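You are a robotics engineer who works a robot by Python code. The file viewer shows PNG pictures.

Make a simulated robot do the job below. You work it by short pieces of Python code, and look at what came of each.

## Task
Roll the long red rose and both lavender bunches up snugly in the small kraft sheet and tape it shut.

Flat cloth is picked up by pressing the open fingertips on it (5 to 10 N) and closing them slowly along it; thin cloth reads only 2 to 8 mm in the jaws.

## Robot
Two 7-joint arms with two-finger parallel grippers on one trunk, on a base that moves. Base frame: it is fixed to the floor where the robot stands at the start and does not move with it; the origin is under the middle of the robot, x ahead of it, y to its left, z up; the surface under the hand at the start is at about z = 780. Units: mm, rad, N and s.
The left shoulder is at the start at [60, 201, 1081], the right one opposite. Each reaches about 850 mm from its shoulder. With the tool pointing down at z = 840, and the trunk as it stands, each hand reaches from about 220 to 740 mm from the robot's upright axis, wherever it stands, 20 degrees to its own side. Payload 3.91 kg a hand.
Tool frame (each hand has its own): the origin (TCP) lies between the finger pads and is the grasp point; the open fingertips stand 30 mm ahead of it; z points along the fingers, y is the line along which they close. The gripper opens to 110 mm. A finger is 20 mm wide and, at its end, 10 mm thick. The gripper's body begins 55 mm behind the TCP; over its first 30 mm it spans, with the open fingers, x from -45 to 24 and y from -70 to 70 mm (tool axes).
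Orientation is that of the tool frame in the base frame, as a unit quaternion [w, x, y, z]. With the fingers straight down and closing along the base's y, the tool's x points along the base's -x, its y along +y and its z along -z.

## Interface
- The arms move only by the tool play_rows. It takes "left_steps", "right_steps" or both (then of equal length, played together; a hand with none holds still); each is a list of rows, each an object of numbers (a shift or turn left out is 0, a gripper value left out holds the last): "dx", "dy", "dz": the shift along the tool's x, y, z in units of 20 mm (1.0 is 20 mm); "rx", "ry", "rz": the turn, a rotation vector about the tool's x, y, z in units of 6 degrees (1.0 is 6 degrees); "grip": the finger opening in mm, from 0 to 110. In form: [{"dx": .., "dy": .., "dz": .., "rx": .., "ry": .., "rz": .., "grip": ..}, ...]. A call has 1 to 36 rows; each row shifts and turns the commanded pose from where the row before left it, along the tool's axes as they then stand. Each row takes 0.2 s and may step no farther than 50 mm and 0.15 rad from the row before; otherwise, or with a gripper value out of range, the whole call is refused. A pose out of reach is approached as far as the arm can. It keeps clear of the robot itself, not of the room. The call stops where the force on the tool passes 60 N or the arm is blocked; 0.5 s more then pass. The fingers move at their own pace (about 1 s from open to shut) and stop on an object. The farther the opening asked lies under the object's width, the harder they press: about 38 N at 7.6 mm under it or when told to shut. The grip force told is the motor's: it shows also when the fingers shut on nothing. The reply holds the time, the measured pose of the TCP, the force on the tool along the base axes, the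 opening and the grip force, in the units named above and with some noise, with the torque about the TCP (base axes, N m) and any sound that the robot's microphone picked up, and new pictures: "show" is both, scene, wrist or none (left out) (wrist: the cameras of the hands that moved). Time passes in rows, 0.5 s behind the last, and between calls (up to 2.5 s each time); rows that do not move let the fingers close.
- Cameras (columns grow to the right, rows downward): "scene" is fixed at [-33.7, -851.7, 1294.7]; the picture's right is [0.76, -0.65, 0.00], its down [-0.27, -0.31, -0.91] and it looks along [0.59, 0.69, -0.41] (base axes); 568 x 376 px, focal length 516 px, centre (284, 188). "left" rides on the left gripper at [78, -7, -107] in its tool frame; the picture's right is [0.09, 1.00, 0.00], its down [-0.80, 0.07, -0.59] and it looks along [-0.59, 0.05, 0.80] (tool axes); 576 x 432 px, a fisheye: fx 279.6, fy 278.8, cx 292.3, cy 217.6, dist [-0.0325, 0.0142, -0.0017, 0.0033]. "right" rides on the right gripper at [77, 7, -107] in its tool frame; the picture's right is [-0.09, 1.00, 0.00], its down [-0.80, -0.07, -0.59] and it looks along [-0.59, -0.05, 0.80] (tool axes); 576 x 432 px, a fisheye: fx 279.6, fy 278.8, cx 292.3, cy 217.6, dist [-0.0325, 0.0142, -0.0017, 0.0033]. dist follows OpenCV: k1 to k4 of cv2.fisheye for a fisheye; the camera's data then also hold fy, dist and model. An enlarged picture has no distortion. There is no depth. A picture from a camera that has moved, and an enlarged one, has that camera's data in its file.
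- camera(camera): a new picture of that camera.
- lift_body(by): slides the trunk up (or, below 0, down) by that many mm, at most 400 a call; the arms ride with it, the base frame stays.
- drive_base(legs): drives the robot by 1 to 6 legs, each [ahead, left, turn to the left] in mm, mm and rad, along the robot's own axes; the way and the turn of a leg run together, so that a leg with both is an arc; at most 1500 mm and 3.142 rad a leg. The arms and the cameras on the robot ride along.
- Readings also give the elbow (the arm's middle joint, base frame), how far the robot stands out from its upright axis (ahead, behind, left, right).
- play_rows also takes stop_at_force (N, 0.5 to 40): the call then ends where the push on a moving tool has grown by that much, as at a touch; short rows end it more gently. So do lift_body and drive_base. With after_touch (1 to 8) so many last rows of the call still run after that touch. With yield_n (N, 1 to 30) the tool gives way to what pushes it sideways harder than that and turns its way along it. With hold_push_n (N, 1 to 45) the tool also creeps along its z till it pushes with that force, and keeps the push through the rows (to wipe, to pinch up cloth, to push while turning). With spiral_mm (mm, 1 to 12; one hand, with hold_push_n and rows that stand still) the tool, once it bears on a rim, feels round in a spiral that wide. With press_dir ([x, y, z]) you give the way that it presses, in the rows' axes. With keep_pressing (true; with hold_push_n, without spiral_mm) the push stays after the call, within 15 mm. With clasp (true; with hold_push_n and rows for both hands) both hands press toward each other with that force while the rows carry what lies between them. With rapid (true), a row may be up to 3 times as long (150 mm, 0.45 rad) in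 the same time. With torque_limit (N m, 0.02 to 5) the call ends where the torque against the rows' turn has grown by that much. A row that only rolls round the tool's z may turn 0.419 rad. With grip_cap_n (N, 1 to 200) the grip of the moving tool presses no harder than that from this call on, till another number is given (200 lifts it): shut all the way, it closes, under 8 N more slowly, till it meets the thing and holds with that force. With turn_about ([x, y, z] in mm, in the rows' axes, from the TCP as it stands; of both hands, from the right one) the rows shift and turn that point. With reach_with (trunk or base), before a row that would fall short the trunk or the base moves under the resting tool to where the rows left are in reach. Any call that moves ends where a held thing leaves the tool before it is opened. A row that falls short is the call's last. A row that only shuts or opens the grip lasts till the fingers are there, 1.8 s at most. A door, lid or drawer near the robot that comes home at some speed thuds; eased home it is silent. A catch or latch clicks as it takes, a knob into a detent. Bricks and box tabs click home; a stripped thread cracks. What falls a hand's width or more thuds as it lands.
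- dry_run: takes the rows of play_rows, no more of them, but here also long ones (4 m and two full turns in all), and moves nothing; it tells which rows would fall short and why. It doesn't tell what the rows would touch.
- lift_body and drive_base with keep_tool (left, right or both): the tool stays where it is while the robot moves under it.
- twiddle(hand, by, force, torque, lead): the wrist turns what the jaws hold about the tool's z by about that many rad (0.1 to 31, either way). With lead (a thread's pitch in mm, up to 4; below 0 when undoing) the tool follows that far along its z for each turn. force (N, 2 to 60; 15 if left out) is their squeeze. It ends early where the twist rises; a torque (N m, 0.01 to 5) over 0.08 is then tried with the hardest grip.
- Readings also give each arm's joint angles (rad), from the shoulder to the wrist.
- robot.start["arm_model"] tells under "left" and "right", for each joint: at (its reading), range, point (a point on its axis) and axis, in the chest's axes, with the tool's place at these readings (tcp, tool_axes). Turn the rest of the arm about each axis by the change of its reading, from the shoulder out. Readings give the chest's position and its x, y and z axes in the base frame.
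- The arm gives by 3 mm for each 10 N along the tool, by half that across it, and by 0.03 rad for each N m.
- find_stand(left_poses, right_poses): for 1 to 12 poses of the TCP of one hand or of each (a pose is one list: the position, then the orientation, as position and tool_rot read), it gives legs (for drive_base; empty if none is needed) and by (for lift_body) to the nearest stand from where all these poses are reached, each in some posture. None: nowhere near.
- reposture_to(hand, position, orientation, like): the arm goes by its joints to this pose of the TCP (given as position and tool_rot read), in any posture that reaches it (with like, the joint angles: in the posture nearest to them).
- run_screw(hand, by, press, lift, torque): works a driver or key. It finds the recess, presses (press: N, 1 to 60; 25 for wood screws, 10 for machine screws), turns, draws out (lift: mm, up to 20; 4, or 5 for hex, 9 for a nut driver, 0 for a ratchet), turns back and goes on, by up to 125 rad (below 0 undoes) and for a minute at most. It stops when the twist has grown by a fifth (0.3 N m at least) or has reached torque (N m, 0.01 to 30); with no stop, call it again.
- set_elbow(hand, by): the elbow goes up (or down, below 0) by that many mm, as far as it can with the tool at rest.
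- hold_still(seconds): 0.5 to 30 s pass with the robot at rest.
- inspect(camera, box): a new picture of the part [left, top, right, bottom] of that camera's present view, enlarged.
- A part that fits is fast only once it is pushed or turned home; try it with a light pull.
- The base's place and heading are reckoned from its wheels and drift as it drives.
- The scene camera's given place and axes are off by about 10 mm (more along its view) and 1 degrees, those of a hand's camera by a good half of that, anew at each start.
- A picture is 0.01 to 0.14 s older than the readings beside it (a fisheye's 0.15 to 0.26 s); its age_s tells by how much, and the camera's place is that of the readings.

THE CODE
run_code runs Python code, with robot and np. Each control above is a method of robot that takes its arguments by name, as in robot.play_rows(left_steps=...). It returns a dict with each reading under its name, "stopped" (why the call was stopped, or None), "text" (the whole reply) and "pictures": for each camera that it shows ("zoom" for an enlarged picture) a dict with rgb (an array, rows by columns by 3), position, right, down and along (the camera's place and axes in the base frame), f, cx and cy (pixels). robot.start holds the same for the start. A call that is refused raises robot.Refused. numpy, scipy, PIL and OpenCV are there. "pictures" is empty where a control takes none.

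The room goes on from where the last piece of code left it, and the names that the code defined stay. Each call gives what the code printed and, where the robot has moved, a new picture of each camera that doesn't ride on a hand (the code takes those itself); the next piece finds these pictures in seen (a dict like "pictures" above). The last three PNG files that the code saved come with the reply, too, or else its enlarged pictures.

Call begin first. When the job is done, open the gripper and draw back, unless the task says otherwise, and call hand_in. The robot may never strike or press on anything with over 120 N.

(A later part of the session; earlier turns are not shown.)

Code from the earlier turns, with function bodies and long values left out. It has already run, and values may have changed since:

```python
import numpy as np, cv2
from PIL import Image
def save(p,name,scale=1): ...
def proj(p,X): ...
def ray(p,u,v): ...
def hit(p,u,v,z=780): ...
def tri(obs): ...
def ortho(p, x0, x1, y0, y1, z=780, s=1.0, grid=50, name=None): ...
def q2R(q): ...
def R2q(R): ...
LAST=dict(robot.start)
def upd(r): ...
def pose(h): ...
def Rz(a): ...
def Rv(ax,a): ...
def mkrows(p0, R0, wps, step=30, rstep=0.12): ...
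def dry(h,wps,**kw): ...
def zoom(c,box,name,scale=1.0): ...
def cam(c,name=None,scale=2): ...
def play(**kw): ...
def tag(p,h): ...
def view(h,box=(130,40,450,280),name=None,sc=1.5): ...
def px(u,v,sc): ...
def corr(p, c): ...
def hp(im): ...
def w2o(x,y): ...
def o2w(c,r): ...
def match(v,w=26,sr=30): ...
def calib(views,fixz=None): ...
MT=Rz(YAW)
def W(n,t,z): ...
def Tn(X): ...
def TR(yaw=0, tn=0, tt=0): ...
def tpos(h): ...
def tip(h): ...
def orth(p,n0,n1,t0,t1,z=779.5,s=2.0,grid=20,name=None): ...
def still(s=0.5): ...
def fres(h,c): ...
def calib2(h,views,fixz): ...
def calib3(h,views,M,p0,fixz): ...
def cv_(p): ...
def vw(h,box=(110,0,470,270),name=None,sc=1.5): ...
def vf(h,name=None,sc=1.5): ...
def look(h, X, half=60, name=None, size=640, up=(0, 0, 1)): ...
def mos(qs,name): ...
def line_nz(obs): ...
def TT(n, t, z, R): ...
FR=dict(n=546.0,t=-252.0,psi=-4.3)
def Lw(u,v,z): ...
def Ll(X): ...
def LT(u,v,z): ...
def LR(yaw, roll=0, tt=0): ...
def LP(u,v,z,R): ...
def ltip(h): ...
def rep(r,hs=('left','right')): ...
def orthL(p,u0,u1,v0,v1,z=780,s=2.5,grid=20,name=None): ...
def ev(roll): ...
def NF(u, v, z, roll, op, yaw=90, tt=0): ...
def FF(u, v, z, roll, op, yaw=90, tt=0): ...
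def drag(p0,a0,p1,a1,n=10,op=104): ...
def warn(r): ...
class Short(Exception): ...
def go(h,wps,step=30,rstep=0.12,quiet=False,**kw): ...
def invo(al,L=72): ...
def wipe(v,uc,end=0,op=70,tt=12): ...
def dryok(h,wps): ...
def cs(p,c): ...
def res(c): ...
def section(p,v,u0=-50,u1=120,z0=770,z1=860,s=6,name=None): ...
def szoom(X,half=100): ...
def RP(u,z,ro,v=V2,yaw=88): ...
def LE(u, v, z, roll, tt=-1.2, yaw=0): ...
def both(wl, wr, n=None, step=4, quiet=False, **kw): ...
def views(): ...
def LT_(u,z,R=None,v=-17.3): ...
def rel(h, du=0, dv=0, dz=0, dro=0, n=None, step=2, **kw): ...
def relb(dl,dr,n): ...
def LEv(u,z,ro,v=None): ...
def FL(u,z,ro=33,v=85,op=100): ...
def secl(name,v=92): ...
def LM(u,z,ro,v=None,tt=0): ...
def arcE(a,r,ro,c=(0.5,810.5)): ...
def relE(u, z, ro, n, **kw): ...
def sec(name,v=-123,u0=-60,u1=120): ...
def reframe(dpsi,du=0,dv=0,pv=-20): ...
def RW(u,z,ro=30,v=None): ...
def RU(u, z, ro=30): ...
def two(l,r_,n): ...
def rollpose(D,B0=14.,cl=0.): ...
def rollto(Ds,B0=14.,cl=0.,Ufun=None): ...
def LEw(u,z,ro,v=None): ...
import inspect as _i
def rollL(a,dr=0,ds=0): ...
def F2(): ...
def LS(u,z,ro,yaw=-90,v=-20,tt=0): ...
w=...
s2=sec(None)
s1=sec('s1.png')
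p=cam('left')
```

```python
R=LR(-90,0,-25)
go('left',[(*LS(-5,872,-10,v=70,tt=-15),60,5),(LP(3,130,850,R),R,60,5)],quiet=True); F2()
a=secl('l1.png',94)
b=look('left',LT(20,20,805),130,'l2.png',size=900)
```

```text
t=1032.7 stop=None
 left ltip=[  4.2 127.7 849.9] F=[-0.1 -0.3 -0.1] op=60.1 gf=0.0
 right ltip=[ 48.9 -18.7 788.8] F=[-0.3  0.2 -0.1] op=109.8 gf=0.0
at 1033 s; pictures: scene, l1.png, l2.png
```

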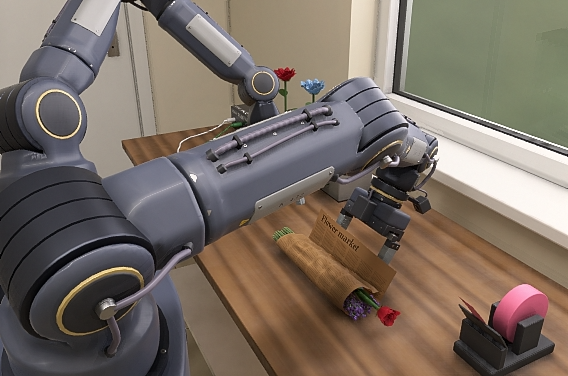

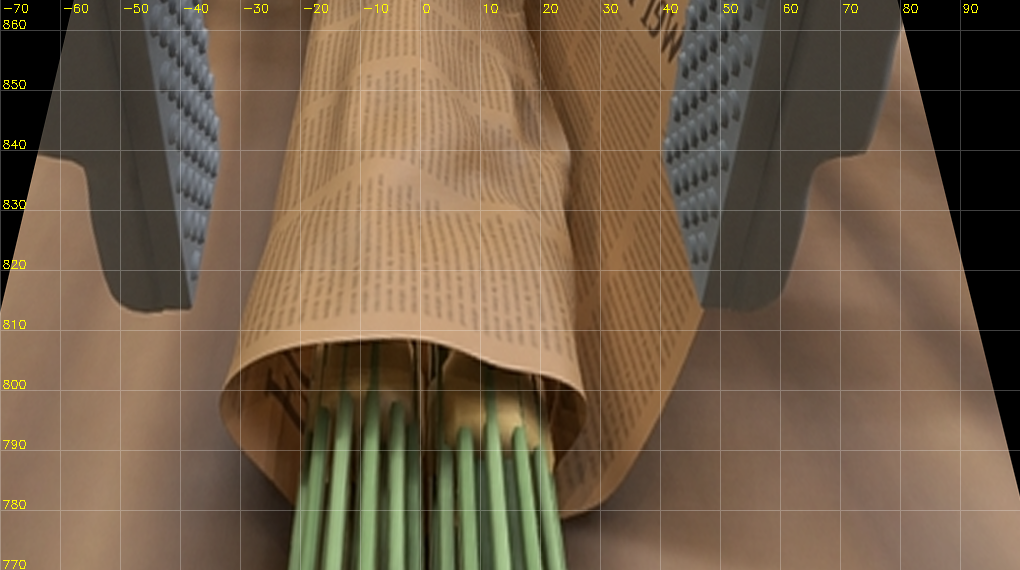

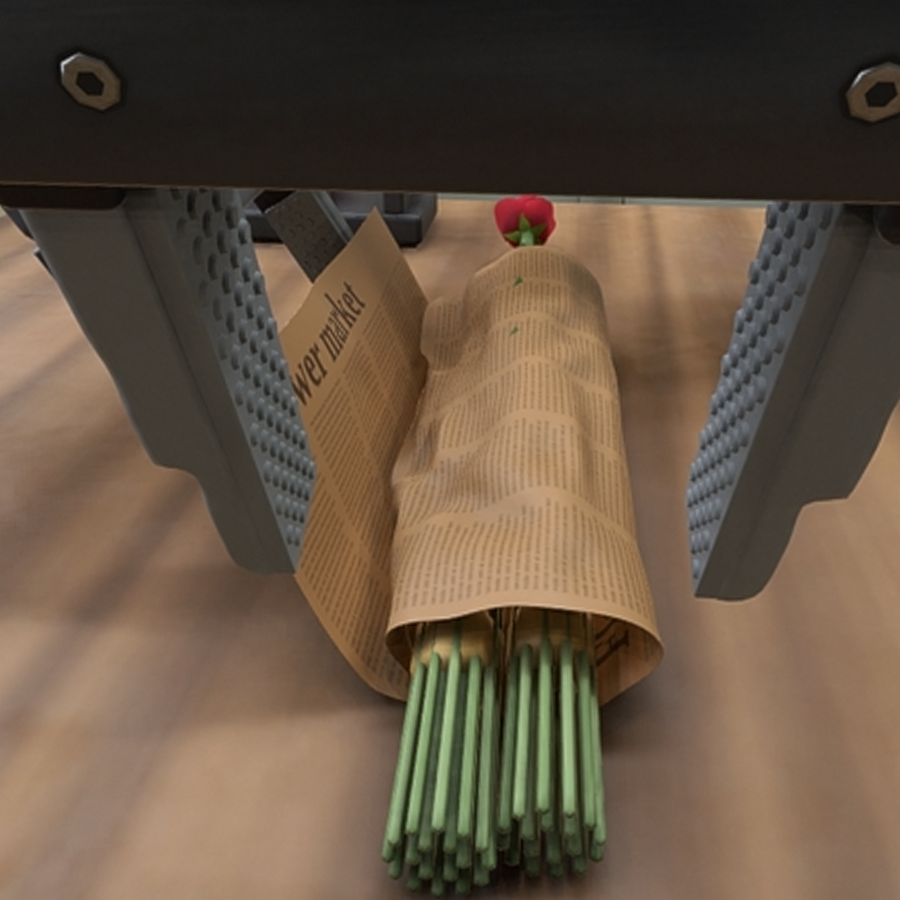

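```python
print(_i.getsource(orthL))
go('left',[(*LS(0,900,-5,v=40,tt=-15),100,6)],quiet=True); F2()
a=look('left',LT(10,-20,800),150,None,size=1000)
orthL(a,800,name='l1.png') if 'name' in orthL.__code__.co_varnames else None
```

```text
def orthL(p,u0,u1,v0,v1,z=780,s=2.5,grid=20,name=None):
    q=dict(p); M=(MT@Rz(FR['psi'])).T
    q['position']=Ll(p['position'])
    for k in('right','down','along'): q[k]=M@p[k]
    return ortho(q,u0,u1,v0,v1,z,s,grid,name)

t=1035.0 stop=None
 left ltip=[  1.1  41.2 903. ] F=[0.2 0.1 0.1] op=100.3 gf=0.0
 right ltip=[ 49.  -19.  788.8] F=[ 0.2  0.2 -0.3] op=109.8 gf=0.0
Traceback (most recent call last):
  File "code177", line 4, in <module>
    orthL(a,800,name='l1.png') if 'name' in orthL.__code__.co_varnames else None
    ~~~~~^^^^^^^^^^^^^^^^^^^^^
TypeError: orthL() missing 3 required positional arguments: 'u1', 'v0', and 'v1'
at 1035 s; pictures: scene, 1271_zoom.png
```

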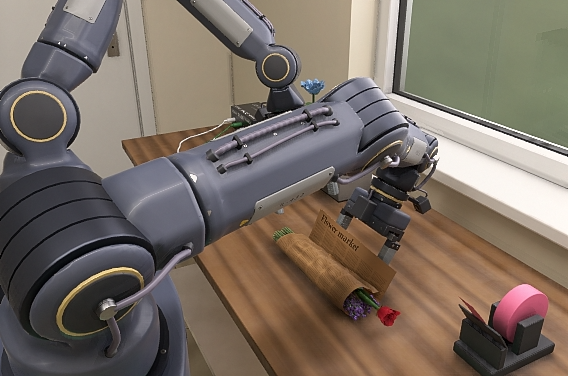

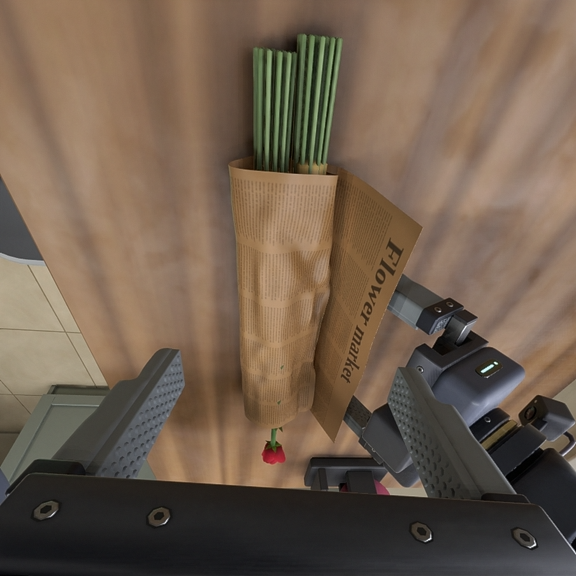

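```python
orthL(a,-70,110,-180,160,z=802,s=3,grid=10,name='l1.png')
print(Ll(a['position']))
```

```text
[ -13.99269137  147.40973906 1003.38070453]
at 1035 s; pictures: l1.png
```

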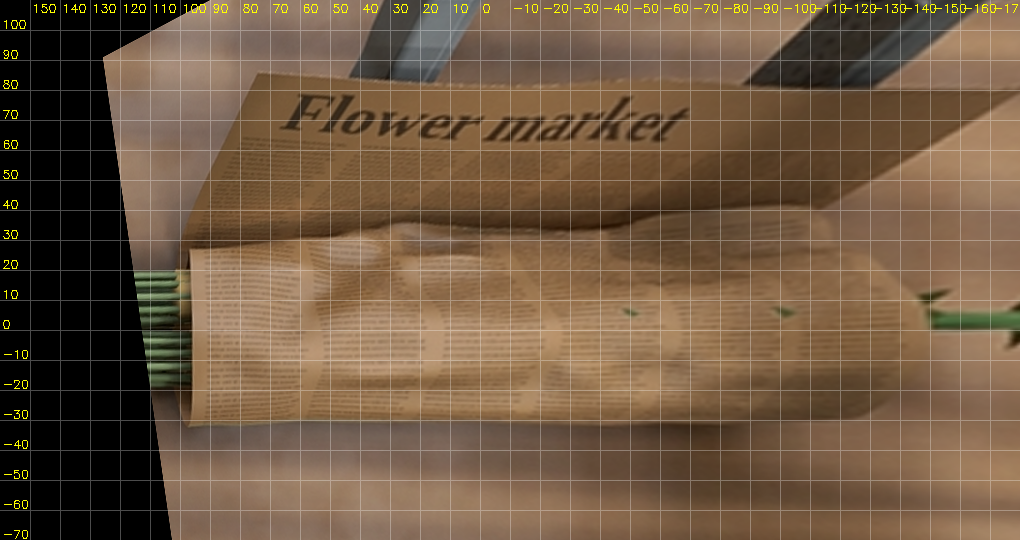

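```python
VL=-36
w=[(*LS(-20,890,-20,-45,v=0,tt=-5),78,6),(*LM(-24,860,-35),78,8),(*LM(-17,838,-35),78,4)]
if dryok('left',w):
    go('left',w,quiet=True); F2()
    for k in range(4):
        rel('left',du=0.574*3.5,dz=-0.819*3.5,n=2); r=F2()
        F=(MT@Rz(FR['psi'])).T@np.array(r['left_mean force'])
        if np.hypot(F[0],F[2])>0.9: break
    sec('s1.png'); a=look('left',LT(0,-30,810),120,'l1.png')
```

```text
t=1040.2 stop=None
 left ltip=[-17.3 -35.5 836.2] F=[ 0.3 -0.1 -0. ] op=78.1 gf=0.0
 right ltip=[ 49.7 -18.  789.6] F=[-0.1  0.1 -0.1] op=109.8 gf=0.1
t=1041.4 stop=None
 left ltip=[-15.  -35.1 833.6] F=[-0.  -0.2 -0.1] op=78.1 gf=0.2
 right ltip=[ 49.7 -18.  789.6] F=[-0.1  0.1 -0.1] op=109.8 gf=0.1
t=1042.7 stop=None
 left ltip=[-13.3 -36.7 829.7] F=[-0.   0.3 -0.1] op=78.1 gf=0.1
 right ltip=[ 49.7 -18.  789.6] F=[ 0.3  0.1 -0.2] op=109.8 gf=0.0
t=1043.8 stop=None
 left ltip=[-10.4 -35.4 827.5] F=[ 0.3 -0.  -0.1] op=78.1 gf=0.1
 right ltip=[ 49.7 -18.  789.6] F=[0.2 0.1 0.3] op=109.8 gf=0.0
t=1045.0 stop=None
 left ltip=[ -9.2 -35.7 824.4] F=[ 0.  -0.3  0.1] op=78.1 gf=0.0
 right ltip=[ 49.7 -18.  789.6] F=[ 0.3 -0.2  0.2] op=109.8 gf=0.1
at 1045 s; pictures: scene, s1.png, l1.png
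```

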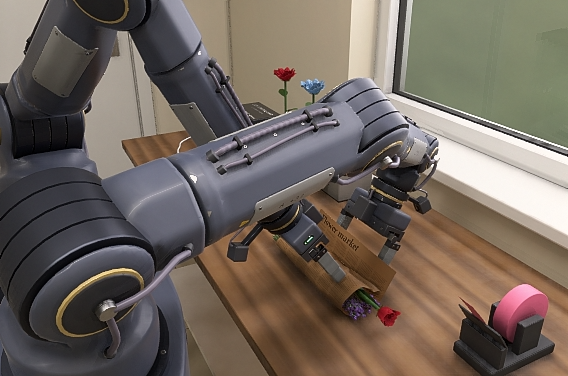

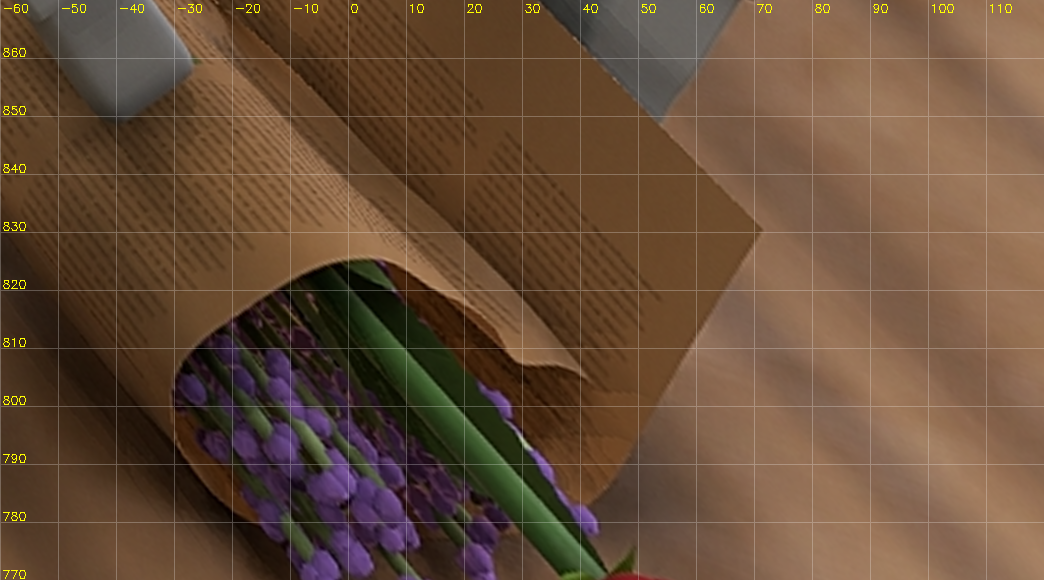

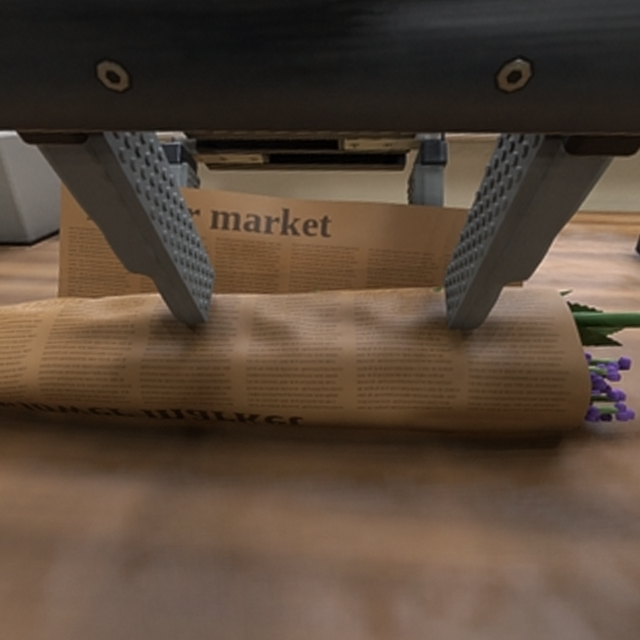

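```python
def FL(r,h='left'): return (MT@Rz(FR['psi'])).T@np.array(r[h+'_mean force'])
go('left',[(*LEw(-16,829,-32),78,3),(*LEw(-4,833,-27),78,3),(*LEw(6,831,-25),78,3),(*LEw(7,827,-25),78,2)],quiet=True); r=F2()
for k in range(4):
    if FL(r)[2]>0.9: break
    rel('left',dz=-1.5,n=1); r=F2()
sec('s1.png'); a=look('left',LT(0,-30,810),120,'l1.png')
```

```text
t=1048.2 stop=None
 left ltip=[ 16.1 -35.7 831.2] F=[-0.2  0.4 -0.3] op=78.1 gf=0.0
 right ltip=[ 49.8 -17.9 789.6] F=[-0.1  0.3 -0. ] op=109.8 gf=0.1
t=1049.1 stop=None
 left ltip=[ 15.8 -35.1 830. ] F=[0.3 0.1 0. ] op=78.1 gf=0.1
 right ltip=[ 49.8 -17.9 789.6] F=[ 0.1  0.1 -0.1] op=109.8 gf=0.1
t=1050.2 stop=None
 left ltip=[ 16.8 -35.5 828.6] F=[ 0.4 -0.2  0.2] op=78.1 gf=0.0
 right ltip=[ 49.8 -17.9 789.6] F=[ 0.2 -0.2 -0.1] op=109.8 gf=0.0
t=1051.2 stop=None
 left ltip=[ 16.1 -35.1 826.1] F=[-0.2 -0.  -0.1] op=78.1 gf=0.1
 right ltip=[ 49.8 -17.9 789.6] F=[0.2 0.3 0.1] op=109.8 gf=0.0
t=1052.2 stop=None
 left ltip=[ 18.  -36.2 824.2] F=[ 0.3 -0.3  0.5] op=78.1 gf=0.0
 right ltip=[ 49.8 -17.9 789.6] F=[ 0.1 -0.   0.1] op=109.8 gf=0.2
at 1053 s; pictures: scene, s1.png, l1.png
```

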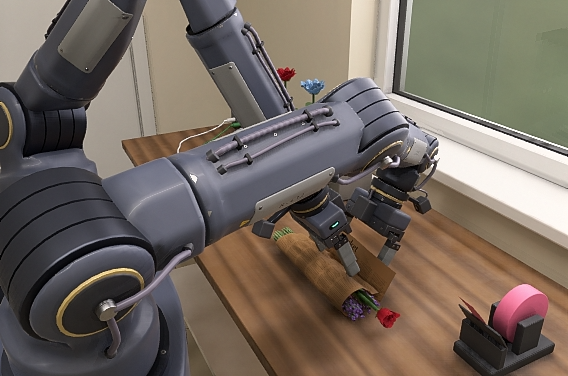

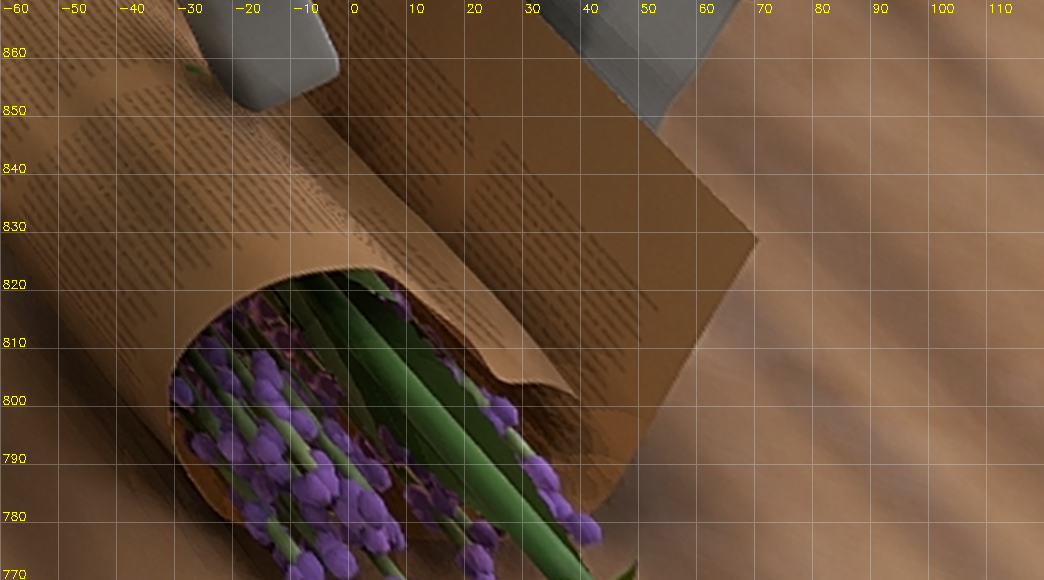

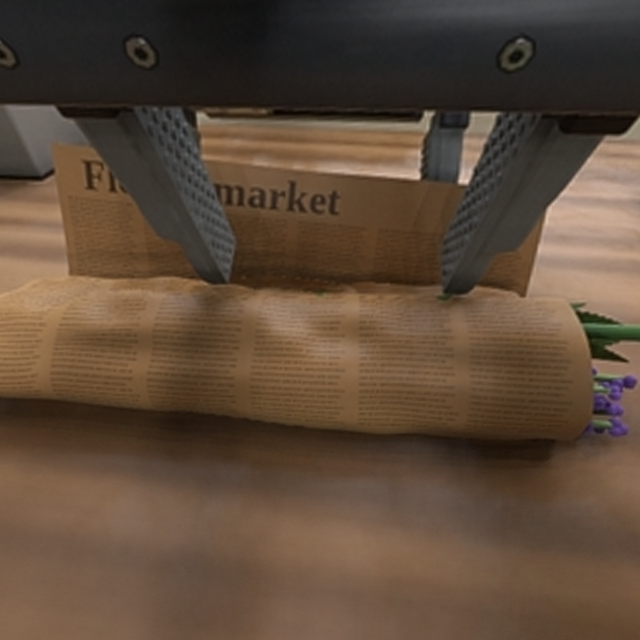

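```python
def LF(u,z,ro=-30,v=None): # by the far upper tip edge
    m=np.array([u,z])-10*ev(ro); return LM(m[0],m[1],ro,v=v)
go('left',[(*LEw(6,836,-25),78,4)],quiet=True)
VL=-20
w=[(*LF(-15,848,-27),100,4),(*LF(-40,828,-28),100,4),(*LF(-42,803,-28),100,3),(*LF(-36,796,-28),100,3)]
if dryok('left',w):
    go('left',w,quiet=True); F2()
    go('left',[(*LF(-31,795,-28),100,3)],quiet=True); F2()
sec('s1.png'); a=look('left',LT(-10,-20,810),130,'l1.png')
```

```text
t=1058.0 stop=None
 left ltip=[-44.1 -19.8 791.7] F=[-0.1 -0.1 -0.1] op=100.3 gf=0.1
 right ltip=[ 49.7 -17.9 789.6] F=[ 0.2  0.3 -0.2] op=109.8 gf=0.0
t=1059.5 stop=None
 left ltip=[-40.4 -19.6 790.1] F=[-0.1 -0.2 -0.1] op=100.3 gf=0.1
 right ltip=[ 49.7 -17.9 789.6] F=[0.  0.1 0.4] op=109.8 gf=0.1
at 1060 s; pictures: scene, s1.png, l1.png
```

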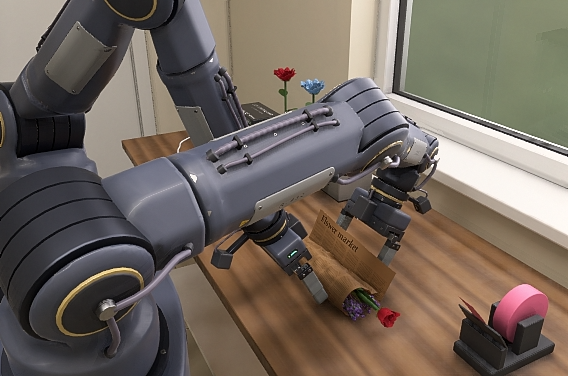

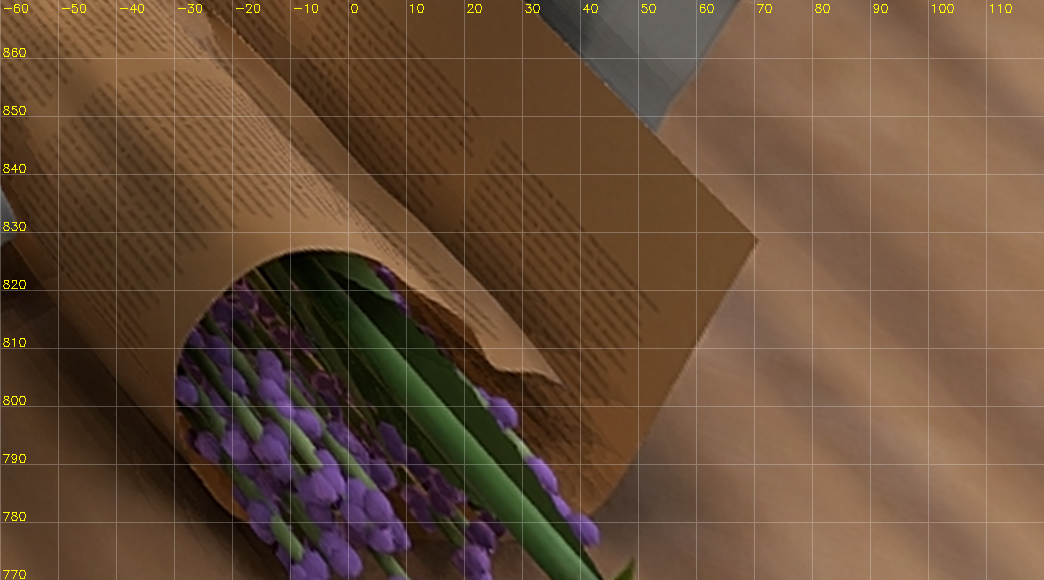

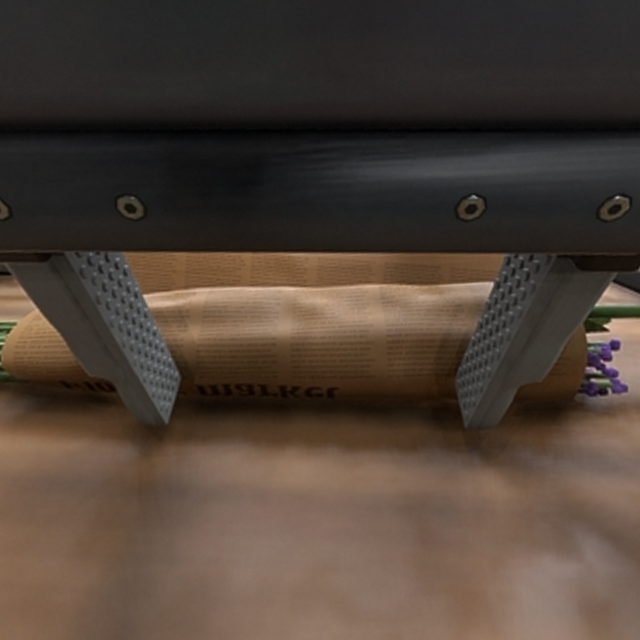

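```python
def two2(l,r_,n): return both((*LF(*l),None),(*RU(*r_),None),n=n,quiet=True)
def UF():
    pl,Rl=pose('left'); pr,Rr=pose('right'); B=(MT@Rz(FR['psi'])).T
    rl=np.degrees(np.arctan2(-(B@Rl[:,2])[0],-(B@Rl[:,2])[2])); rr=np.degrees(np.arctan2(-(B@Rr[:,2])[0],-(B@Rr[:,2])[2]))
    print('  left far edge',(ltip('left')[[0,2]]+10*ev(rl)).round(1),round(rl,1),' right U',(ltip('right')[[0,2]]-10*ev(rr)).round(1),round(rr,1))
ims=[]
for l,r_ in [((-28,795,-28),(37,793.5,28)),((-27,795,-28),(32,793.5,26))]:
    two2(l,r_,4); F2(); UF(); ims.append(sec(None))
Image.fromarray(np.vstack(ims)).save('s1.png')
a=look('left',LT(-10,-20,810),130,'l1.png')
```

```text
t=1061.2 stop=None
 left ltip=[-36.9 -23.  790.6] F=[-0.3  0.1  0.1] op=100.3 gf=0.1
 right ltip=[ 45.6 -20.6 789.1] F=[-0.1  0.3 -0. ] op=109.8 gf=0.1
  left far edge [-28.1 795.3] -27.9  right U [ 36.8 793.8] 28.3
t=1062.8 stop=None
 left ltip=[-36.9 -17.5 789.7] F=[-0.4 -0.1 -0.2] op=100.5 gf=0.5
 right ltip=[ 41.3 -22.1 787.7] F=[0.7 0.2 0.1] op=109.8 gf=0.0
  left far edge [-28.1 794.4] -27.9  right U [ 32.3 792. ] 25.8
at 1063 s; pictures: scene, s1.png, l1.png
```

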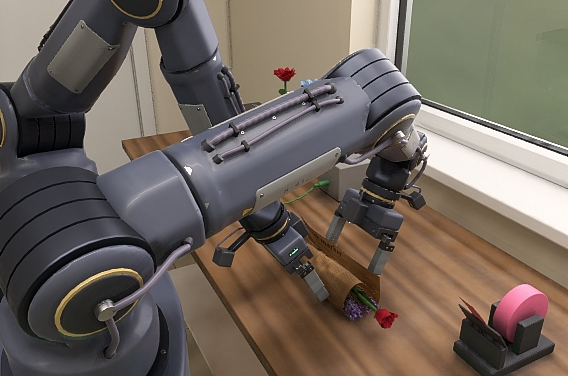

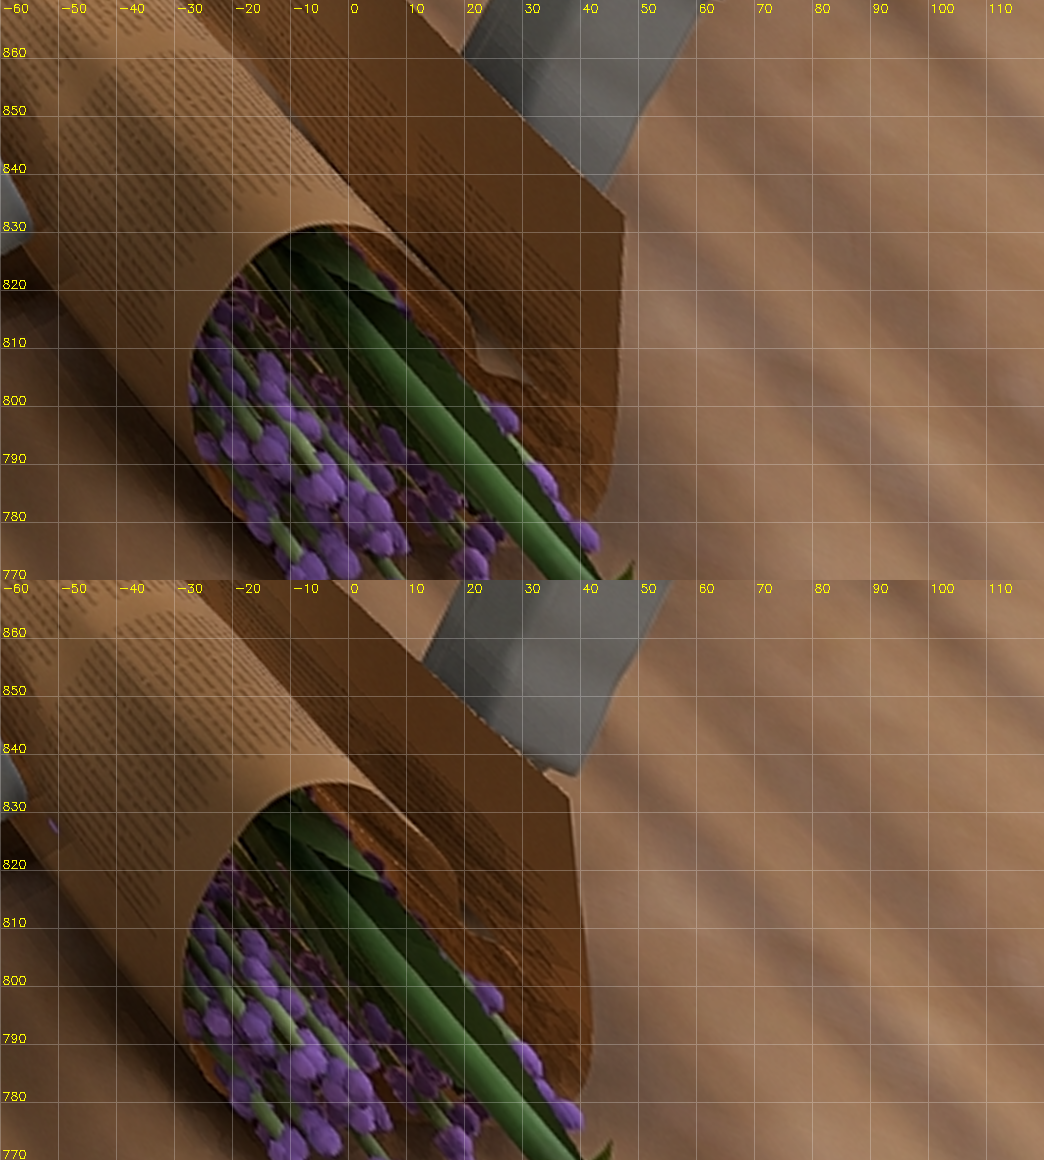

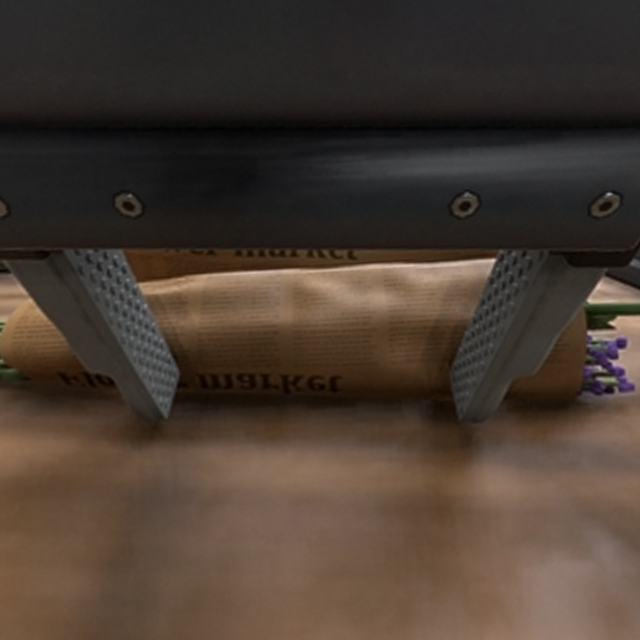

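```python
two2((-28,795,-28),(40,792.5,28),4)
two2((-29,795,-28),(50,792.5,31),4); F2(); UF()
w=[(*LF(-42,803,-28),100,3),(*LF(-38,850,-24),80,5),(*LS(-15,880,-18,-45,v=0,tt=-3),70,7),(*LS(-5,875,-15,v=0,tt=-8),70,7)]
if dryok('left',w): go('left',w,quiet=True); F2()
sec('s1.png')
a=look('left',LT(10,-20,800),150,None,size=1000)
orthL(a,-70,110,-180,130,z=800,s=3,grid=10,name='l1.png'); save(a,'l2.png')
```

```text
t=1065.6 stop=None
 left ltip=[-38.5 -20.  789.3] F=[ 0.  -0.4  0. ] op=100.1 gf=0.0
 right ltip=[ 58.  -18.7 787.2] F=[ 0.1  0.2 -0.3] op=109.8 gf=0.0
  left far edge [-29.6 794.1] -28.1  right U [ 49.5 792.4] 31.2
t=1070.9 stop=None
 left ltip=[ -3.3  -0.5 874.6] F=[-0.1  0.  -0.1] op=70.1 gf=0.0
 right ltip=[ 58.1 -18.3 787.1] F=[-0.2 -0.  -0.1] op=109.8 gf=0.1
at 1071 s; pictures: scene, s1.png, l1.png, l2.png
```

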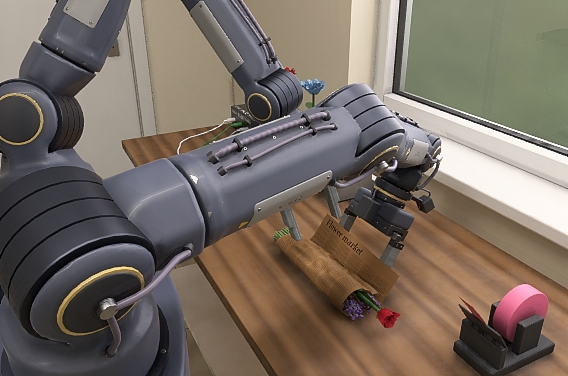

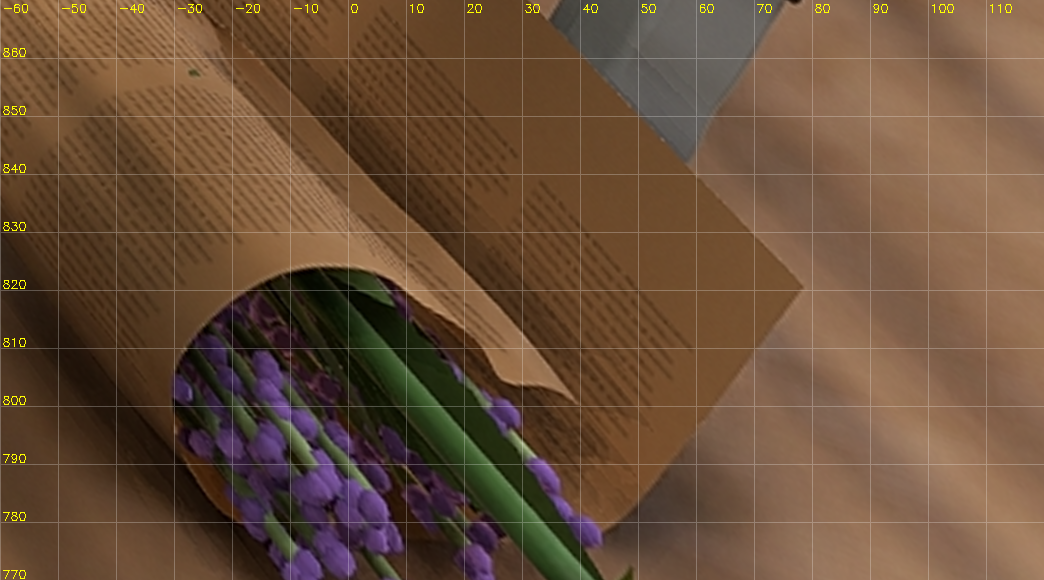

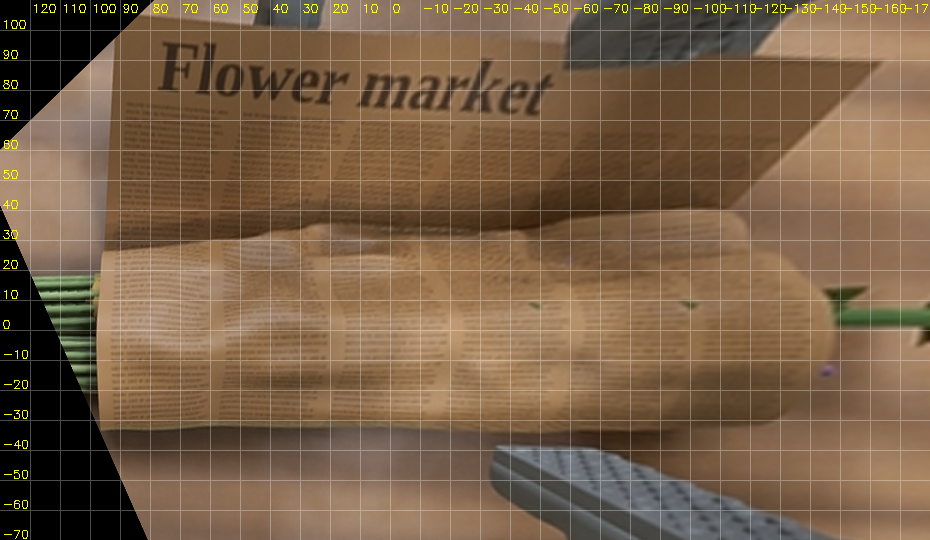

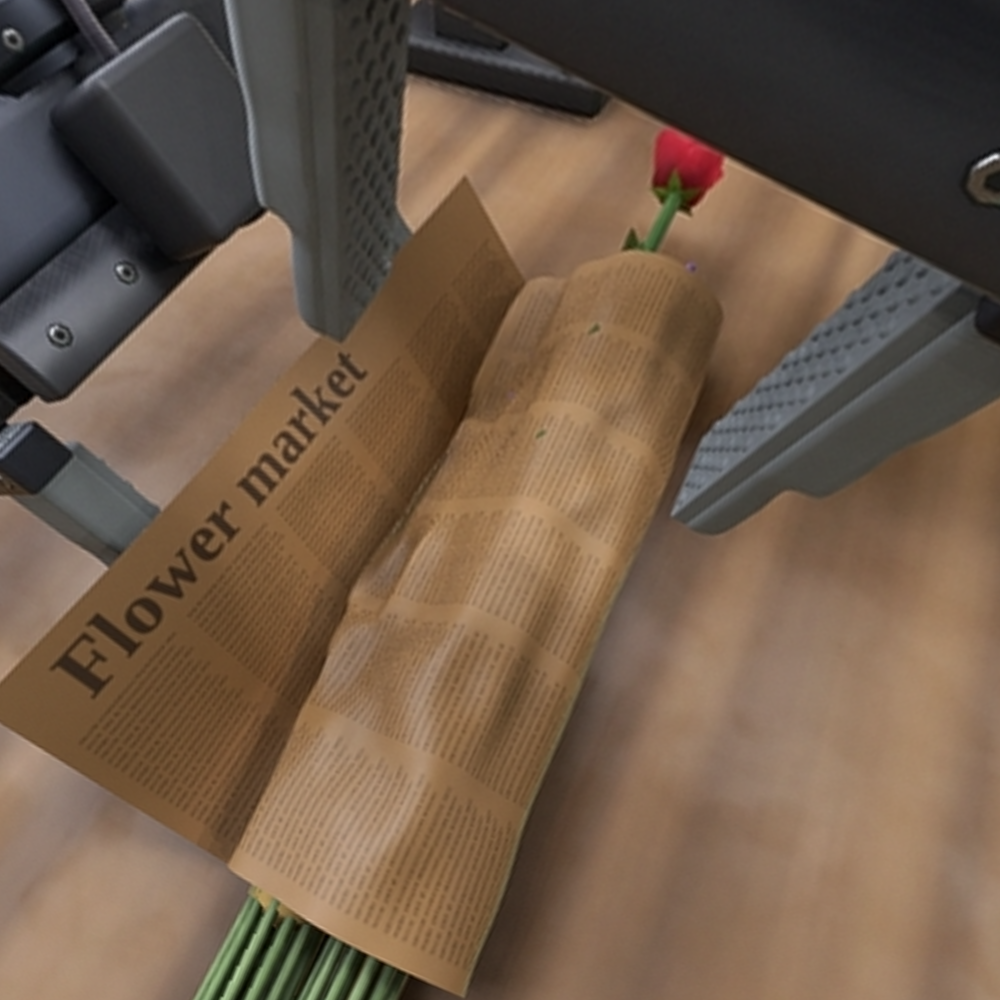

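```python
w=[(*RU(65,792,27),None,4),(*RU(85,792,22),None,4),(*RU(100,793,18),None,3)]
if dryok('right',w): go('right',w,quiet=True); F2()
sec('s1.png')
b=look('right',LT(30,-20,795),130,'r1.png',size=900)
a=look('left',LT(10,-20,800),150,'l2.png',size=900)
```

```text
t=1073.9 stop=None
 left ltip=[ -3.3  -0.5 874.6] F=[-0.3 -0.   0.1] op=70.1 gf=0.0
 right ltip=[110.6 -20.9 791. ] F=[-0.   0.2 -0. ] op=109.8 gf=0.0
at 1074 s; pictures: scene, s1.png, r1.png, l2.png
```

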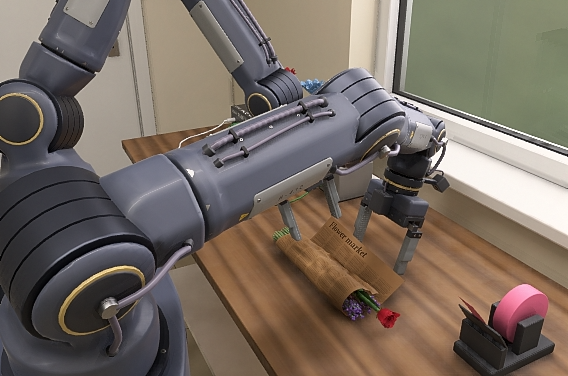

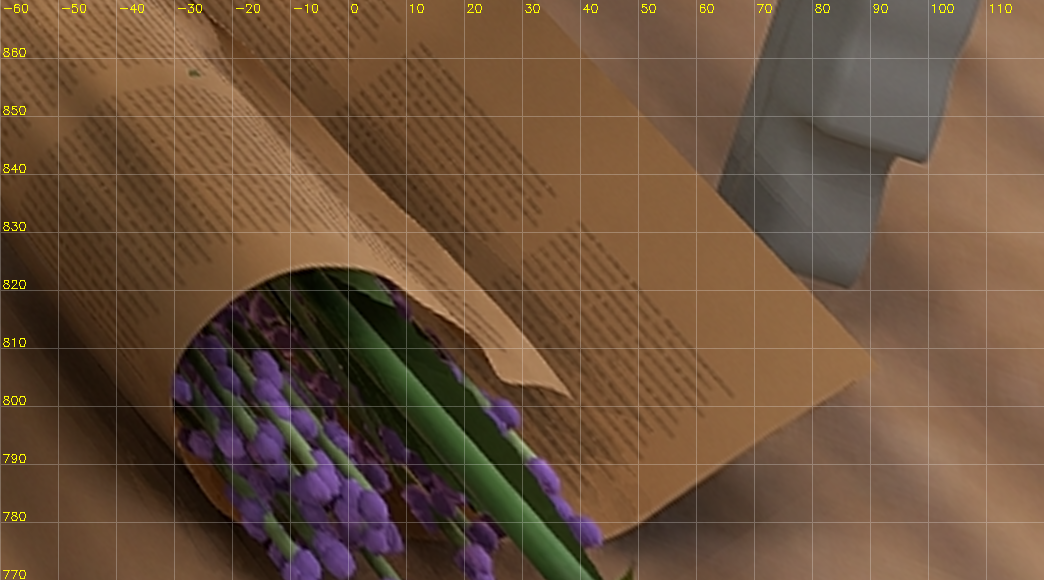

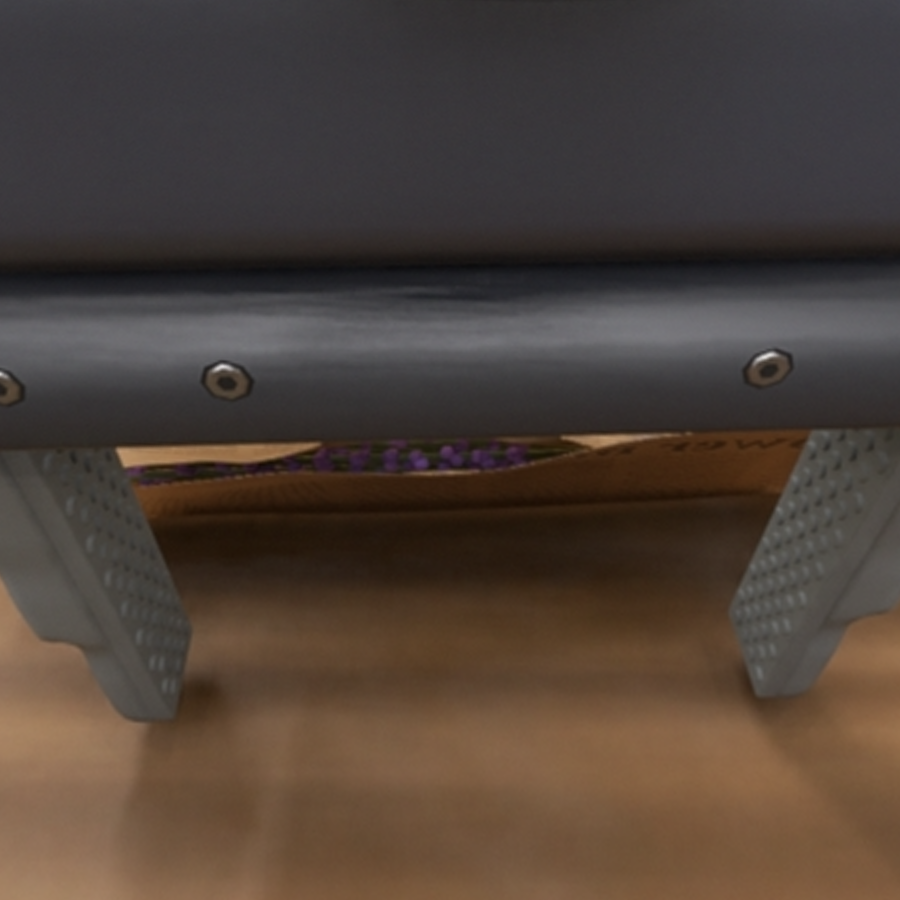

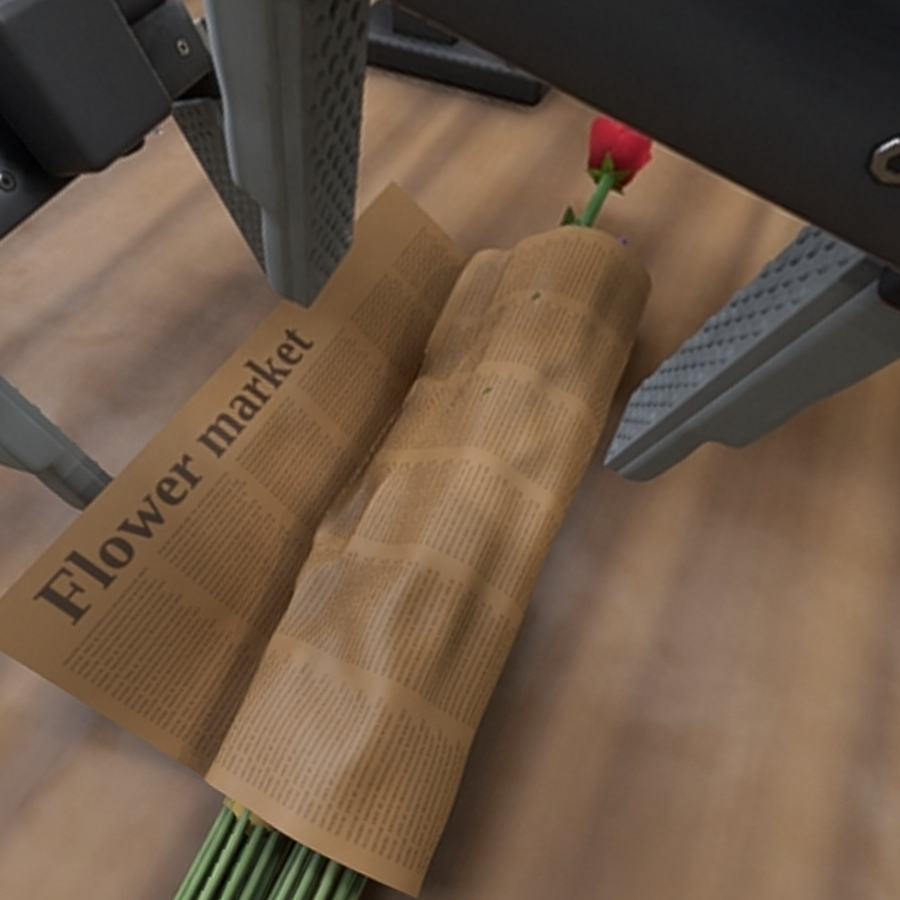

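```python
w=[(*RU(104,815,14),None,3),(*RU(95,850,8),None,4)]
w0=[(*LS(-45,890,-25,v=10,tt=-8),70,4)]
if dryok('left',w0): go('left',w0,quiet=True)
if dryok('right',w): go('right',w,quiet=True); F2()
b=look('right',LT(25,-15,797),135,'r1.png',size=1100)
def sideview(p,u,v0=-160,v1=130,z0=770,z1=850,s=3.8,name=None):
    V,Z=np.meshgrid(v0+np.arange(int((v1-v0)*s))/s,z1-np.arange(int((z1-z0)*s))/s)
    M=MT@Rz(FR['psi']); X=np.stack([np.full_like(V,u),V,Z],-1)@M.T+W(FR['n'],FR['t'],0)
    uv=proj(p,X).astype(np.float32); im=np.ascontiguousarray(cv2.remap(p['rgb'],uv[...,0],uv[...,1],cv2.INTER_CUBIC)); ov=im.copy()
    for v in range(v0,v1,20): c=int((v-v0)*s); cv2.line(ov,(c,0),(c,im.shape[0]),(255,255,255),1)
    for z in range(z0,z1,10): c=int((z1-z)*s); cv2.line(ov,(0,c),(im.shape[1],c),(255,255,255),1)
    im=cv2.addWeighted(ov,0.2,im,0.8,0)
    for v in range(v0,v1,20): cv2.putText(im,str(v),(int((v-v0)*s)+2,12),0,0.4,(255,255,0),1)
    for z in range(z0,z1,10): cv2.putText(im,str(z),(2,int((z1-z)*s)-2),0,0.4,(255,255,0),1)
    if name: Image.fromarray(im).save(name)
    return im
sideview(b,33,name='r2.png'); print(Ll(b['position']))
```

```text
t=1077.5 stop=None
 left ltip=[-46.   11.  891.7] F=[-0.  0.  0.] op=70.1 gf=0.1
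 right ltip=[104.  -19.7 847.3] F=[-0.2 -0.3 -0.3] op=109.8 gf=0.0
[203.00584068 -26.7911158  975.94387534]
at 1078 s; pictures: scene, r1.png, r2.png
```

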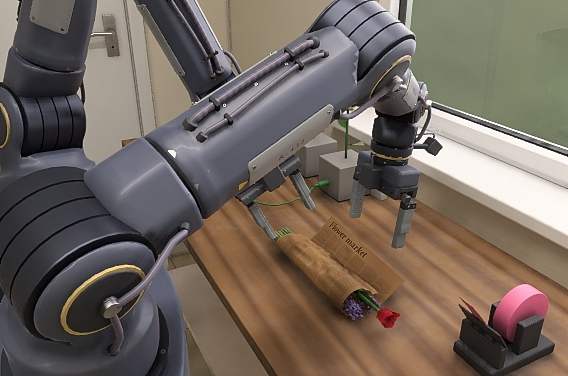

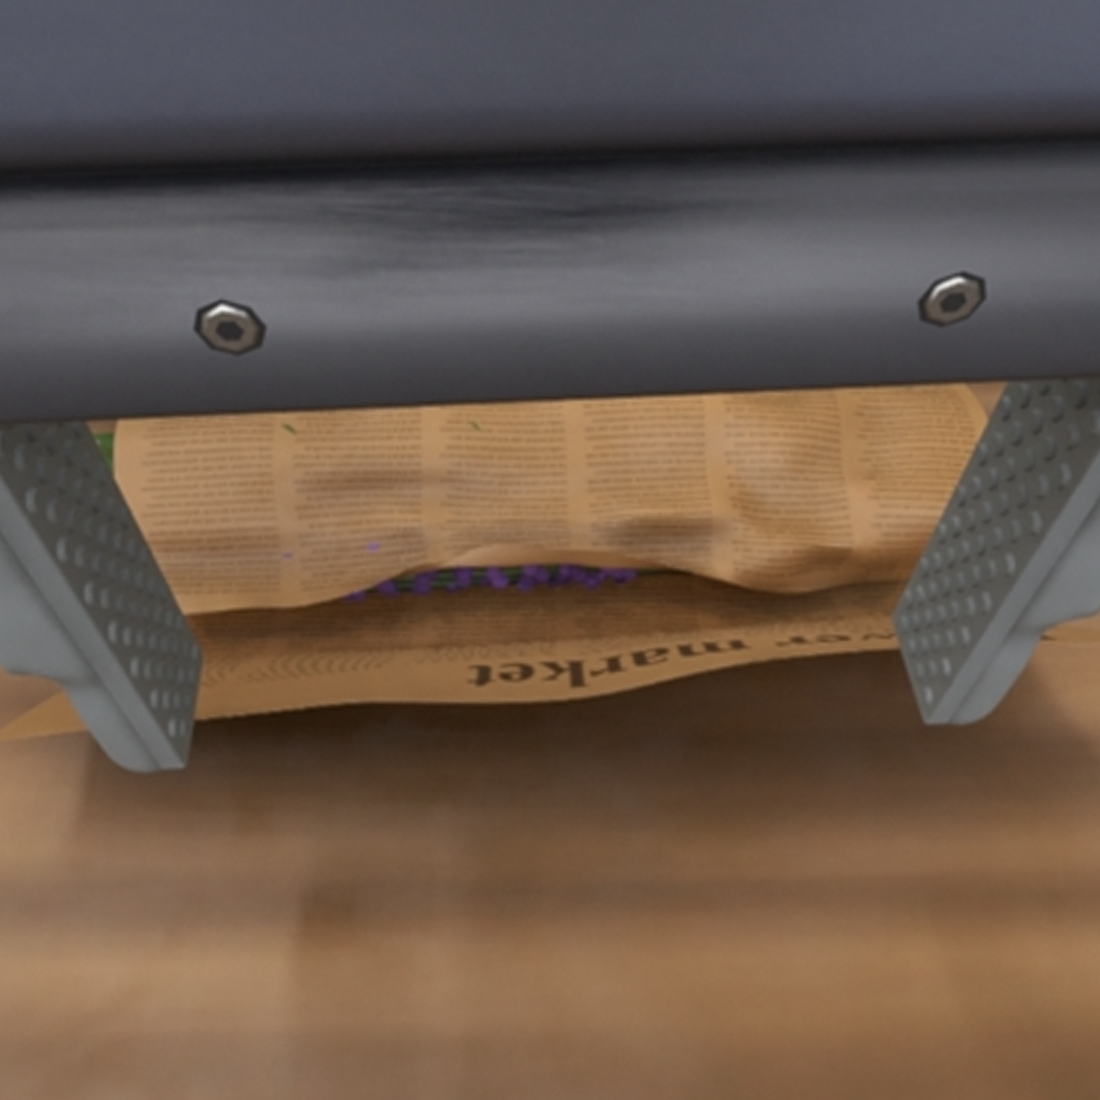

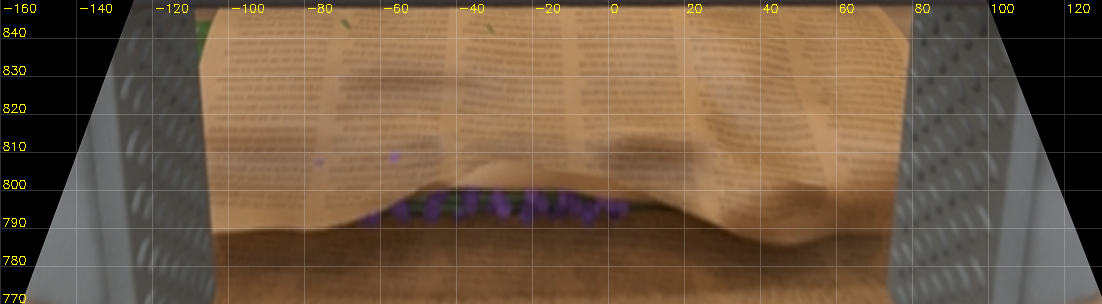

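```python
VL=-35; VR=-45
w=[(*LS(-40,875,-24,-45,v=-15,tt=-3),85,6),(*LF(-44,840,-26),90,8),(*LF(-44,803,-28),90,4),(*LF(-37,796,-28),90,3),(*LF(-31,795,-28),90,3)]
if dryok('left',w): go('left',w,quiet=True)
w=[(*RU(40,855,15),70,5),(*RU(10,838,18),70,4),(*RU(9,827,18),70,3)]
if dryok('right',w): go('right',w,quiet=True)
F2(); UF()
ims=[]
for r_ in [(11,821.5,18),(15,816,17)]:
    go('right',[(*RU(*r_),None,3)],quiet=True); F2(); UF(); ims.append(sec(None))
Image.fromarray(np.vstack(ims)).save('s1.png')
b=look('right',LT(20,-35,800),110,'r1.png',size=800)
```

```text
t=1086.0 stop=None
 left ltip=[-39.7 -35.7 789.1] F=[ 0.  -0.   0.3] op=90.0 gf=0.2
 right ltip=[ 19.3 -45.5 824.5] F=[-0.1  0.2 -0.3] op=70.1 gf=0.0
  left far edge [-30.9 793.8] -28.1  right U [  9.8 827.6] 17.8
t=1087.3 stop=None
 left ltip=[-39.7 -35.7 789.1] F=[-0.3 -0.2  0.1] op=90.0 gf=0.0
 right ltip=[ 19.4 -44.8 817.9] F=[-0.5 -0.1 -0.1] op=70.1 gf=0.1
  left far edge [-30.9 793.8] -28.1  right U [  9.9 821.1] 18.3
t=1088.7 stop=None
 left ltip=[-39.7 -35.7 789.1] F=[-0.  -0.1 -0.2] op=90.0 gf=0.1
 right ltip=[ 24.5 -44.6 812.7] F=[-0.   0.1  0.2] op=70.1 gf=0.0
  left far edge [-30.9 793.8] -28.1  right U [ 15.  815.6] 17.0
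at 1089 s; pictures: scene, s1.png, r1.png
```

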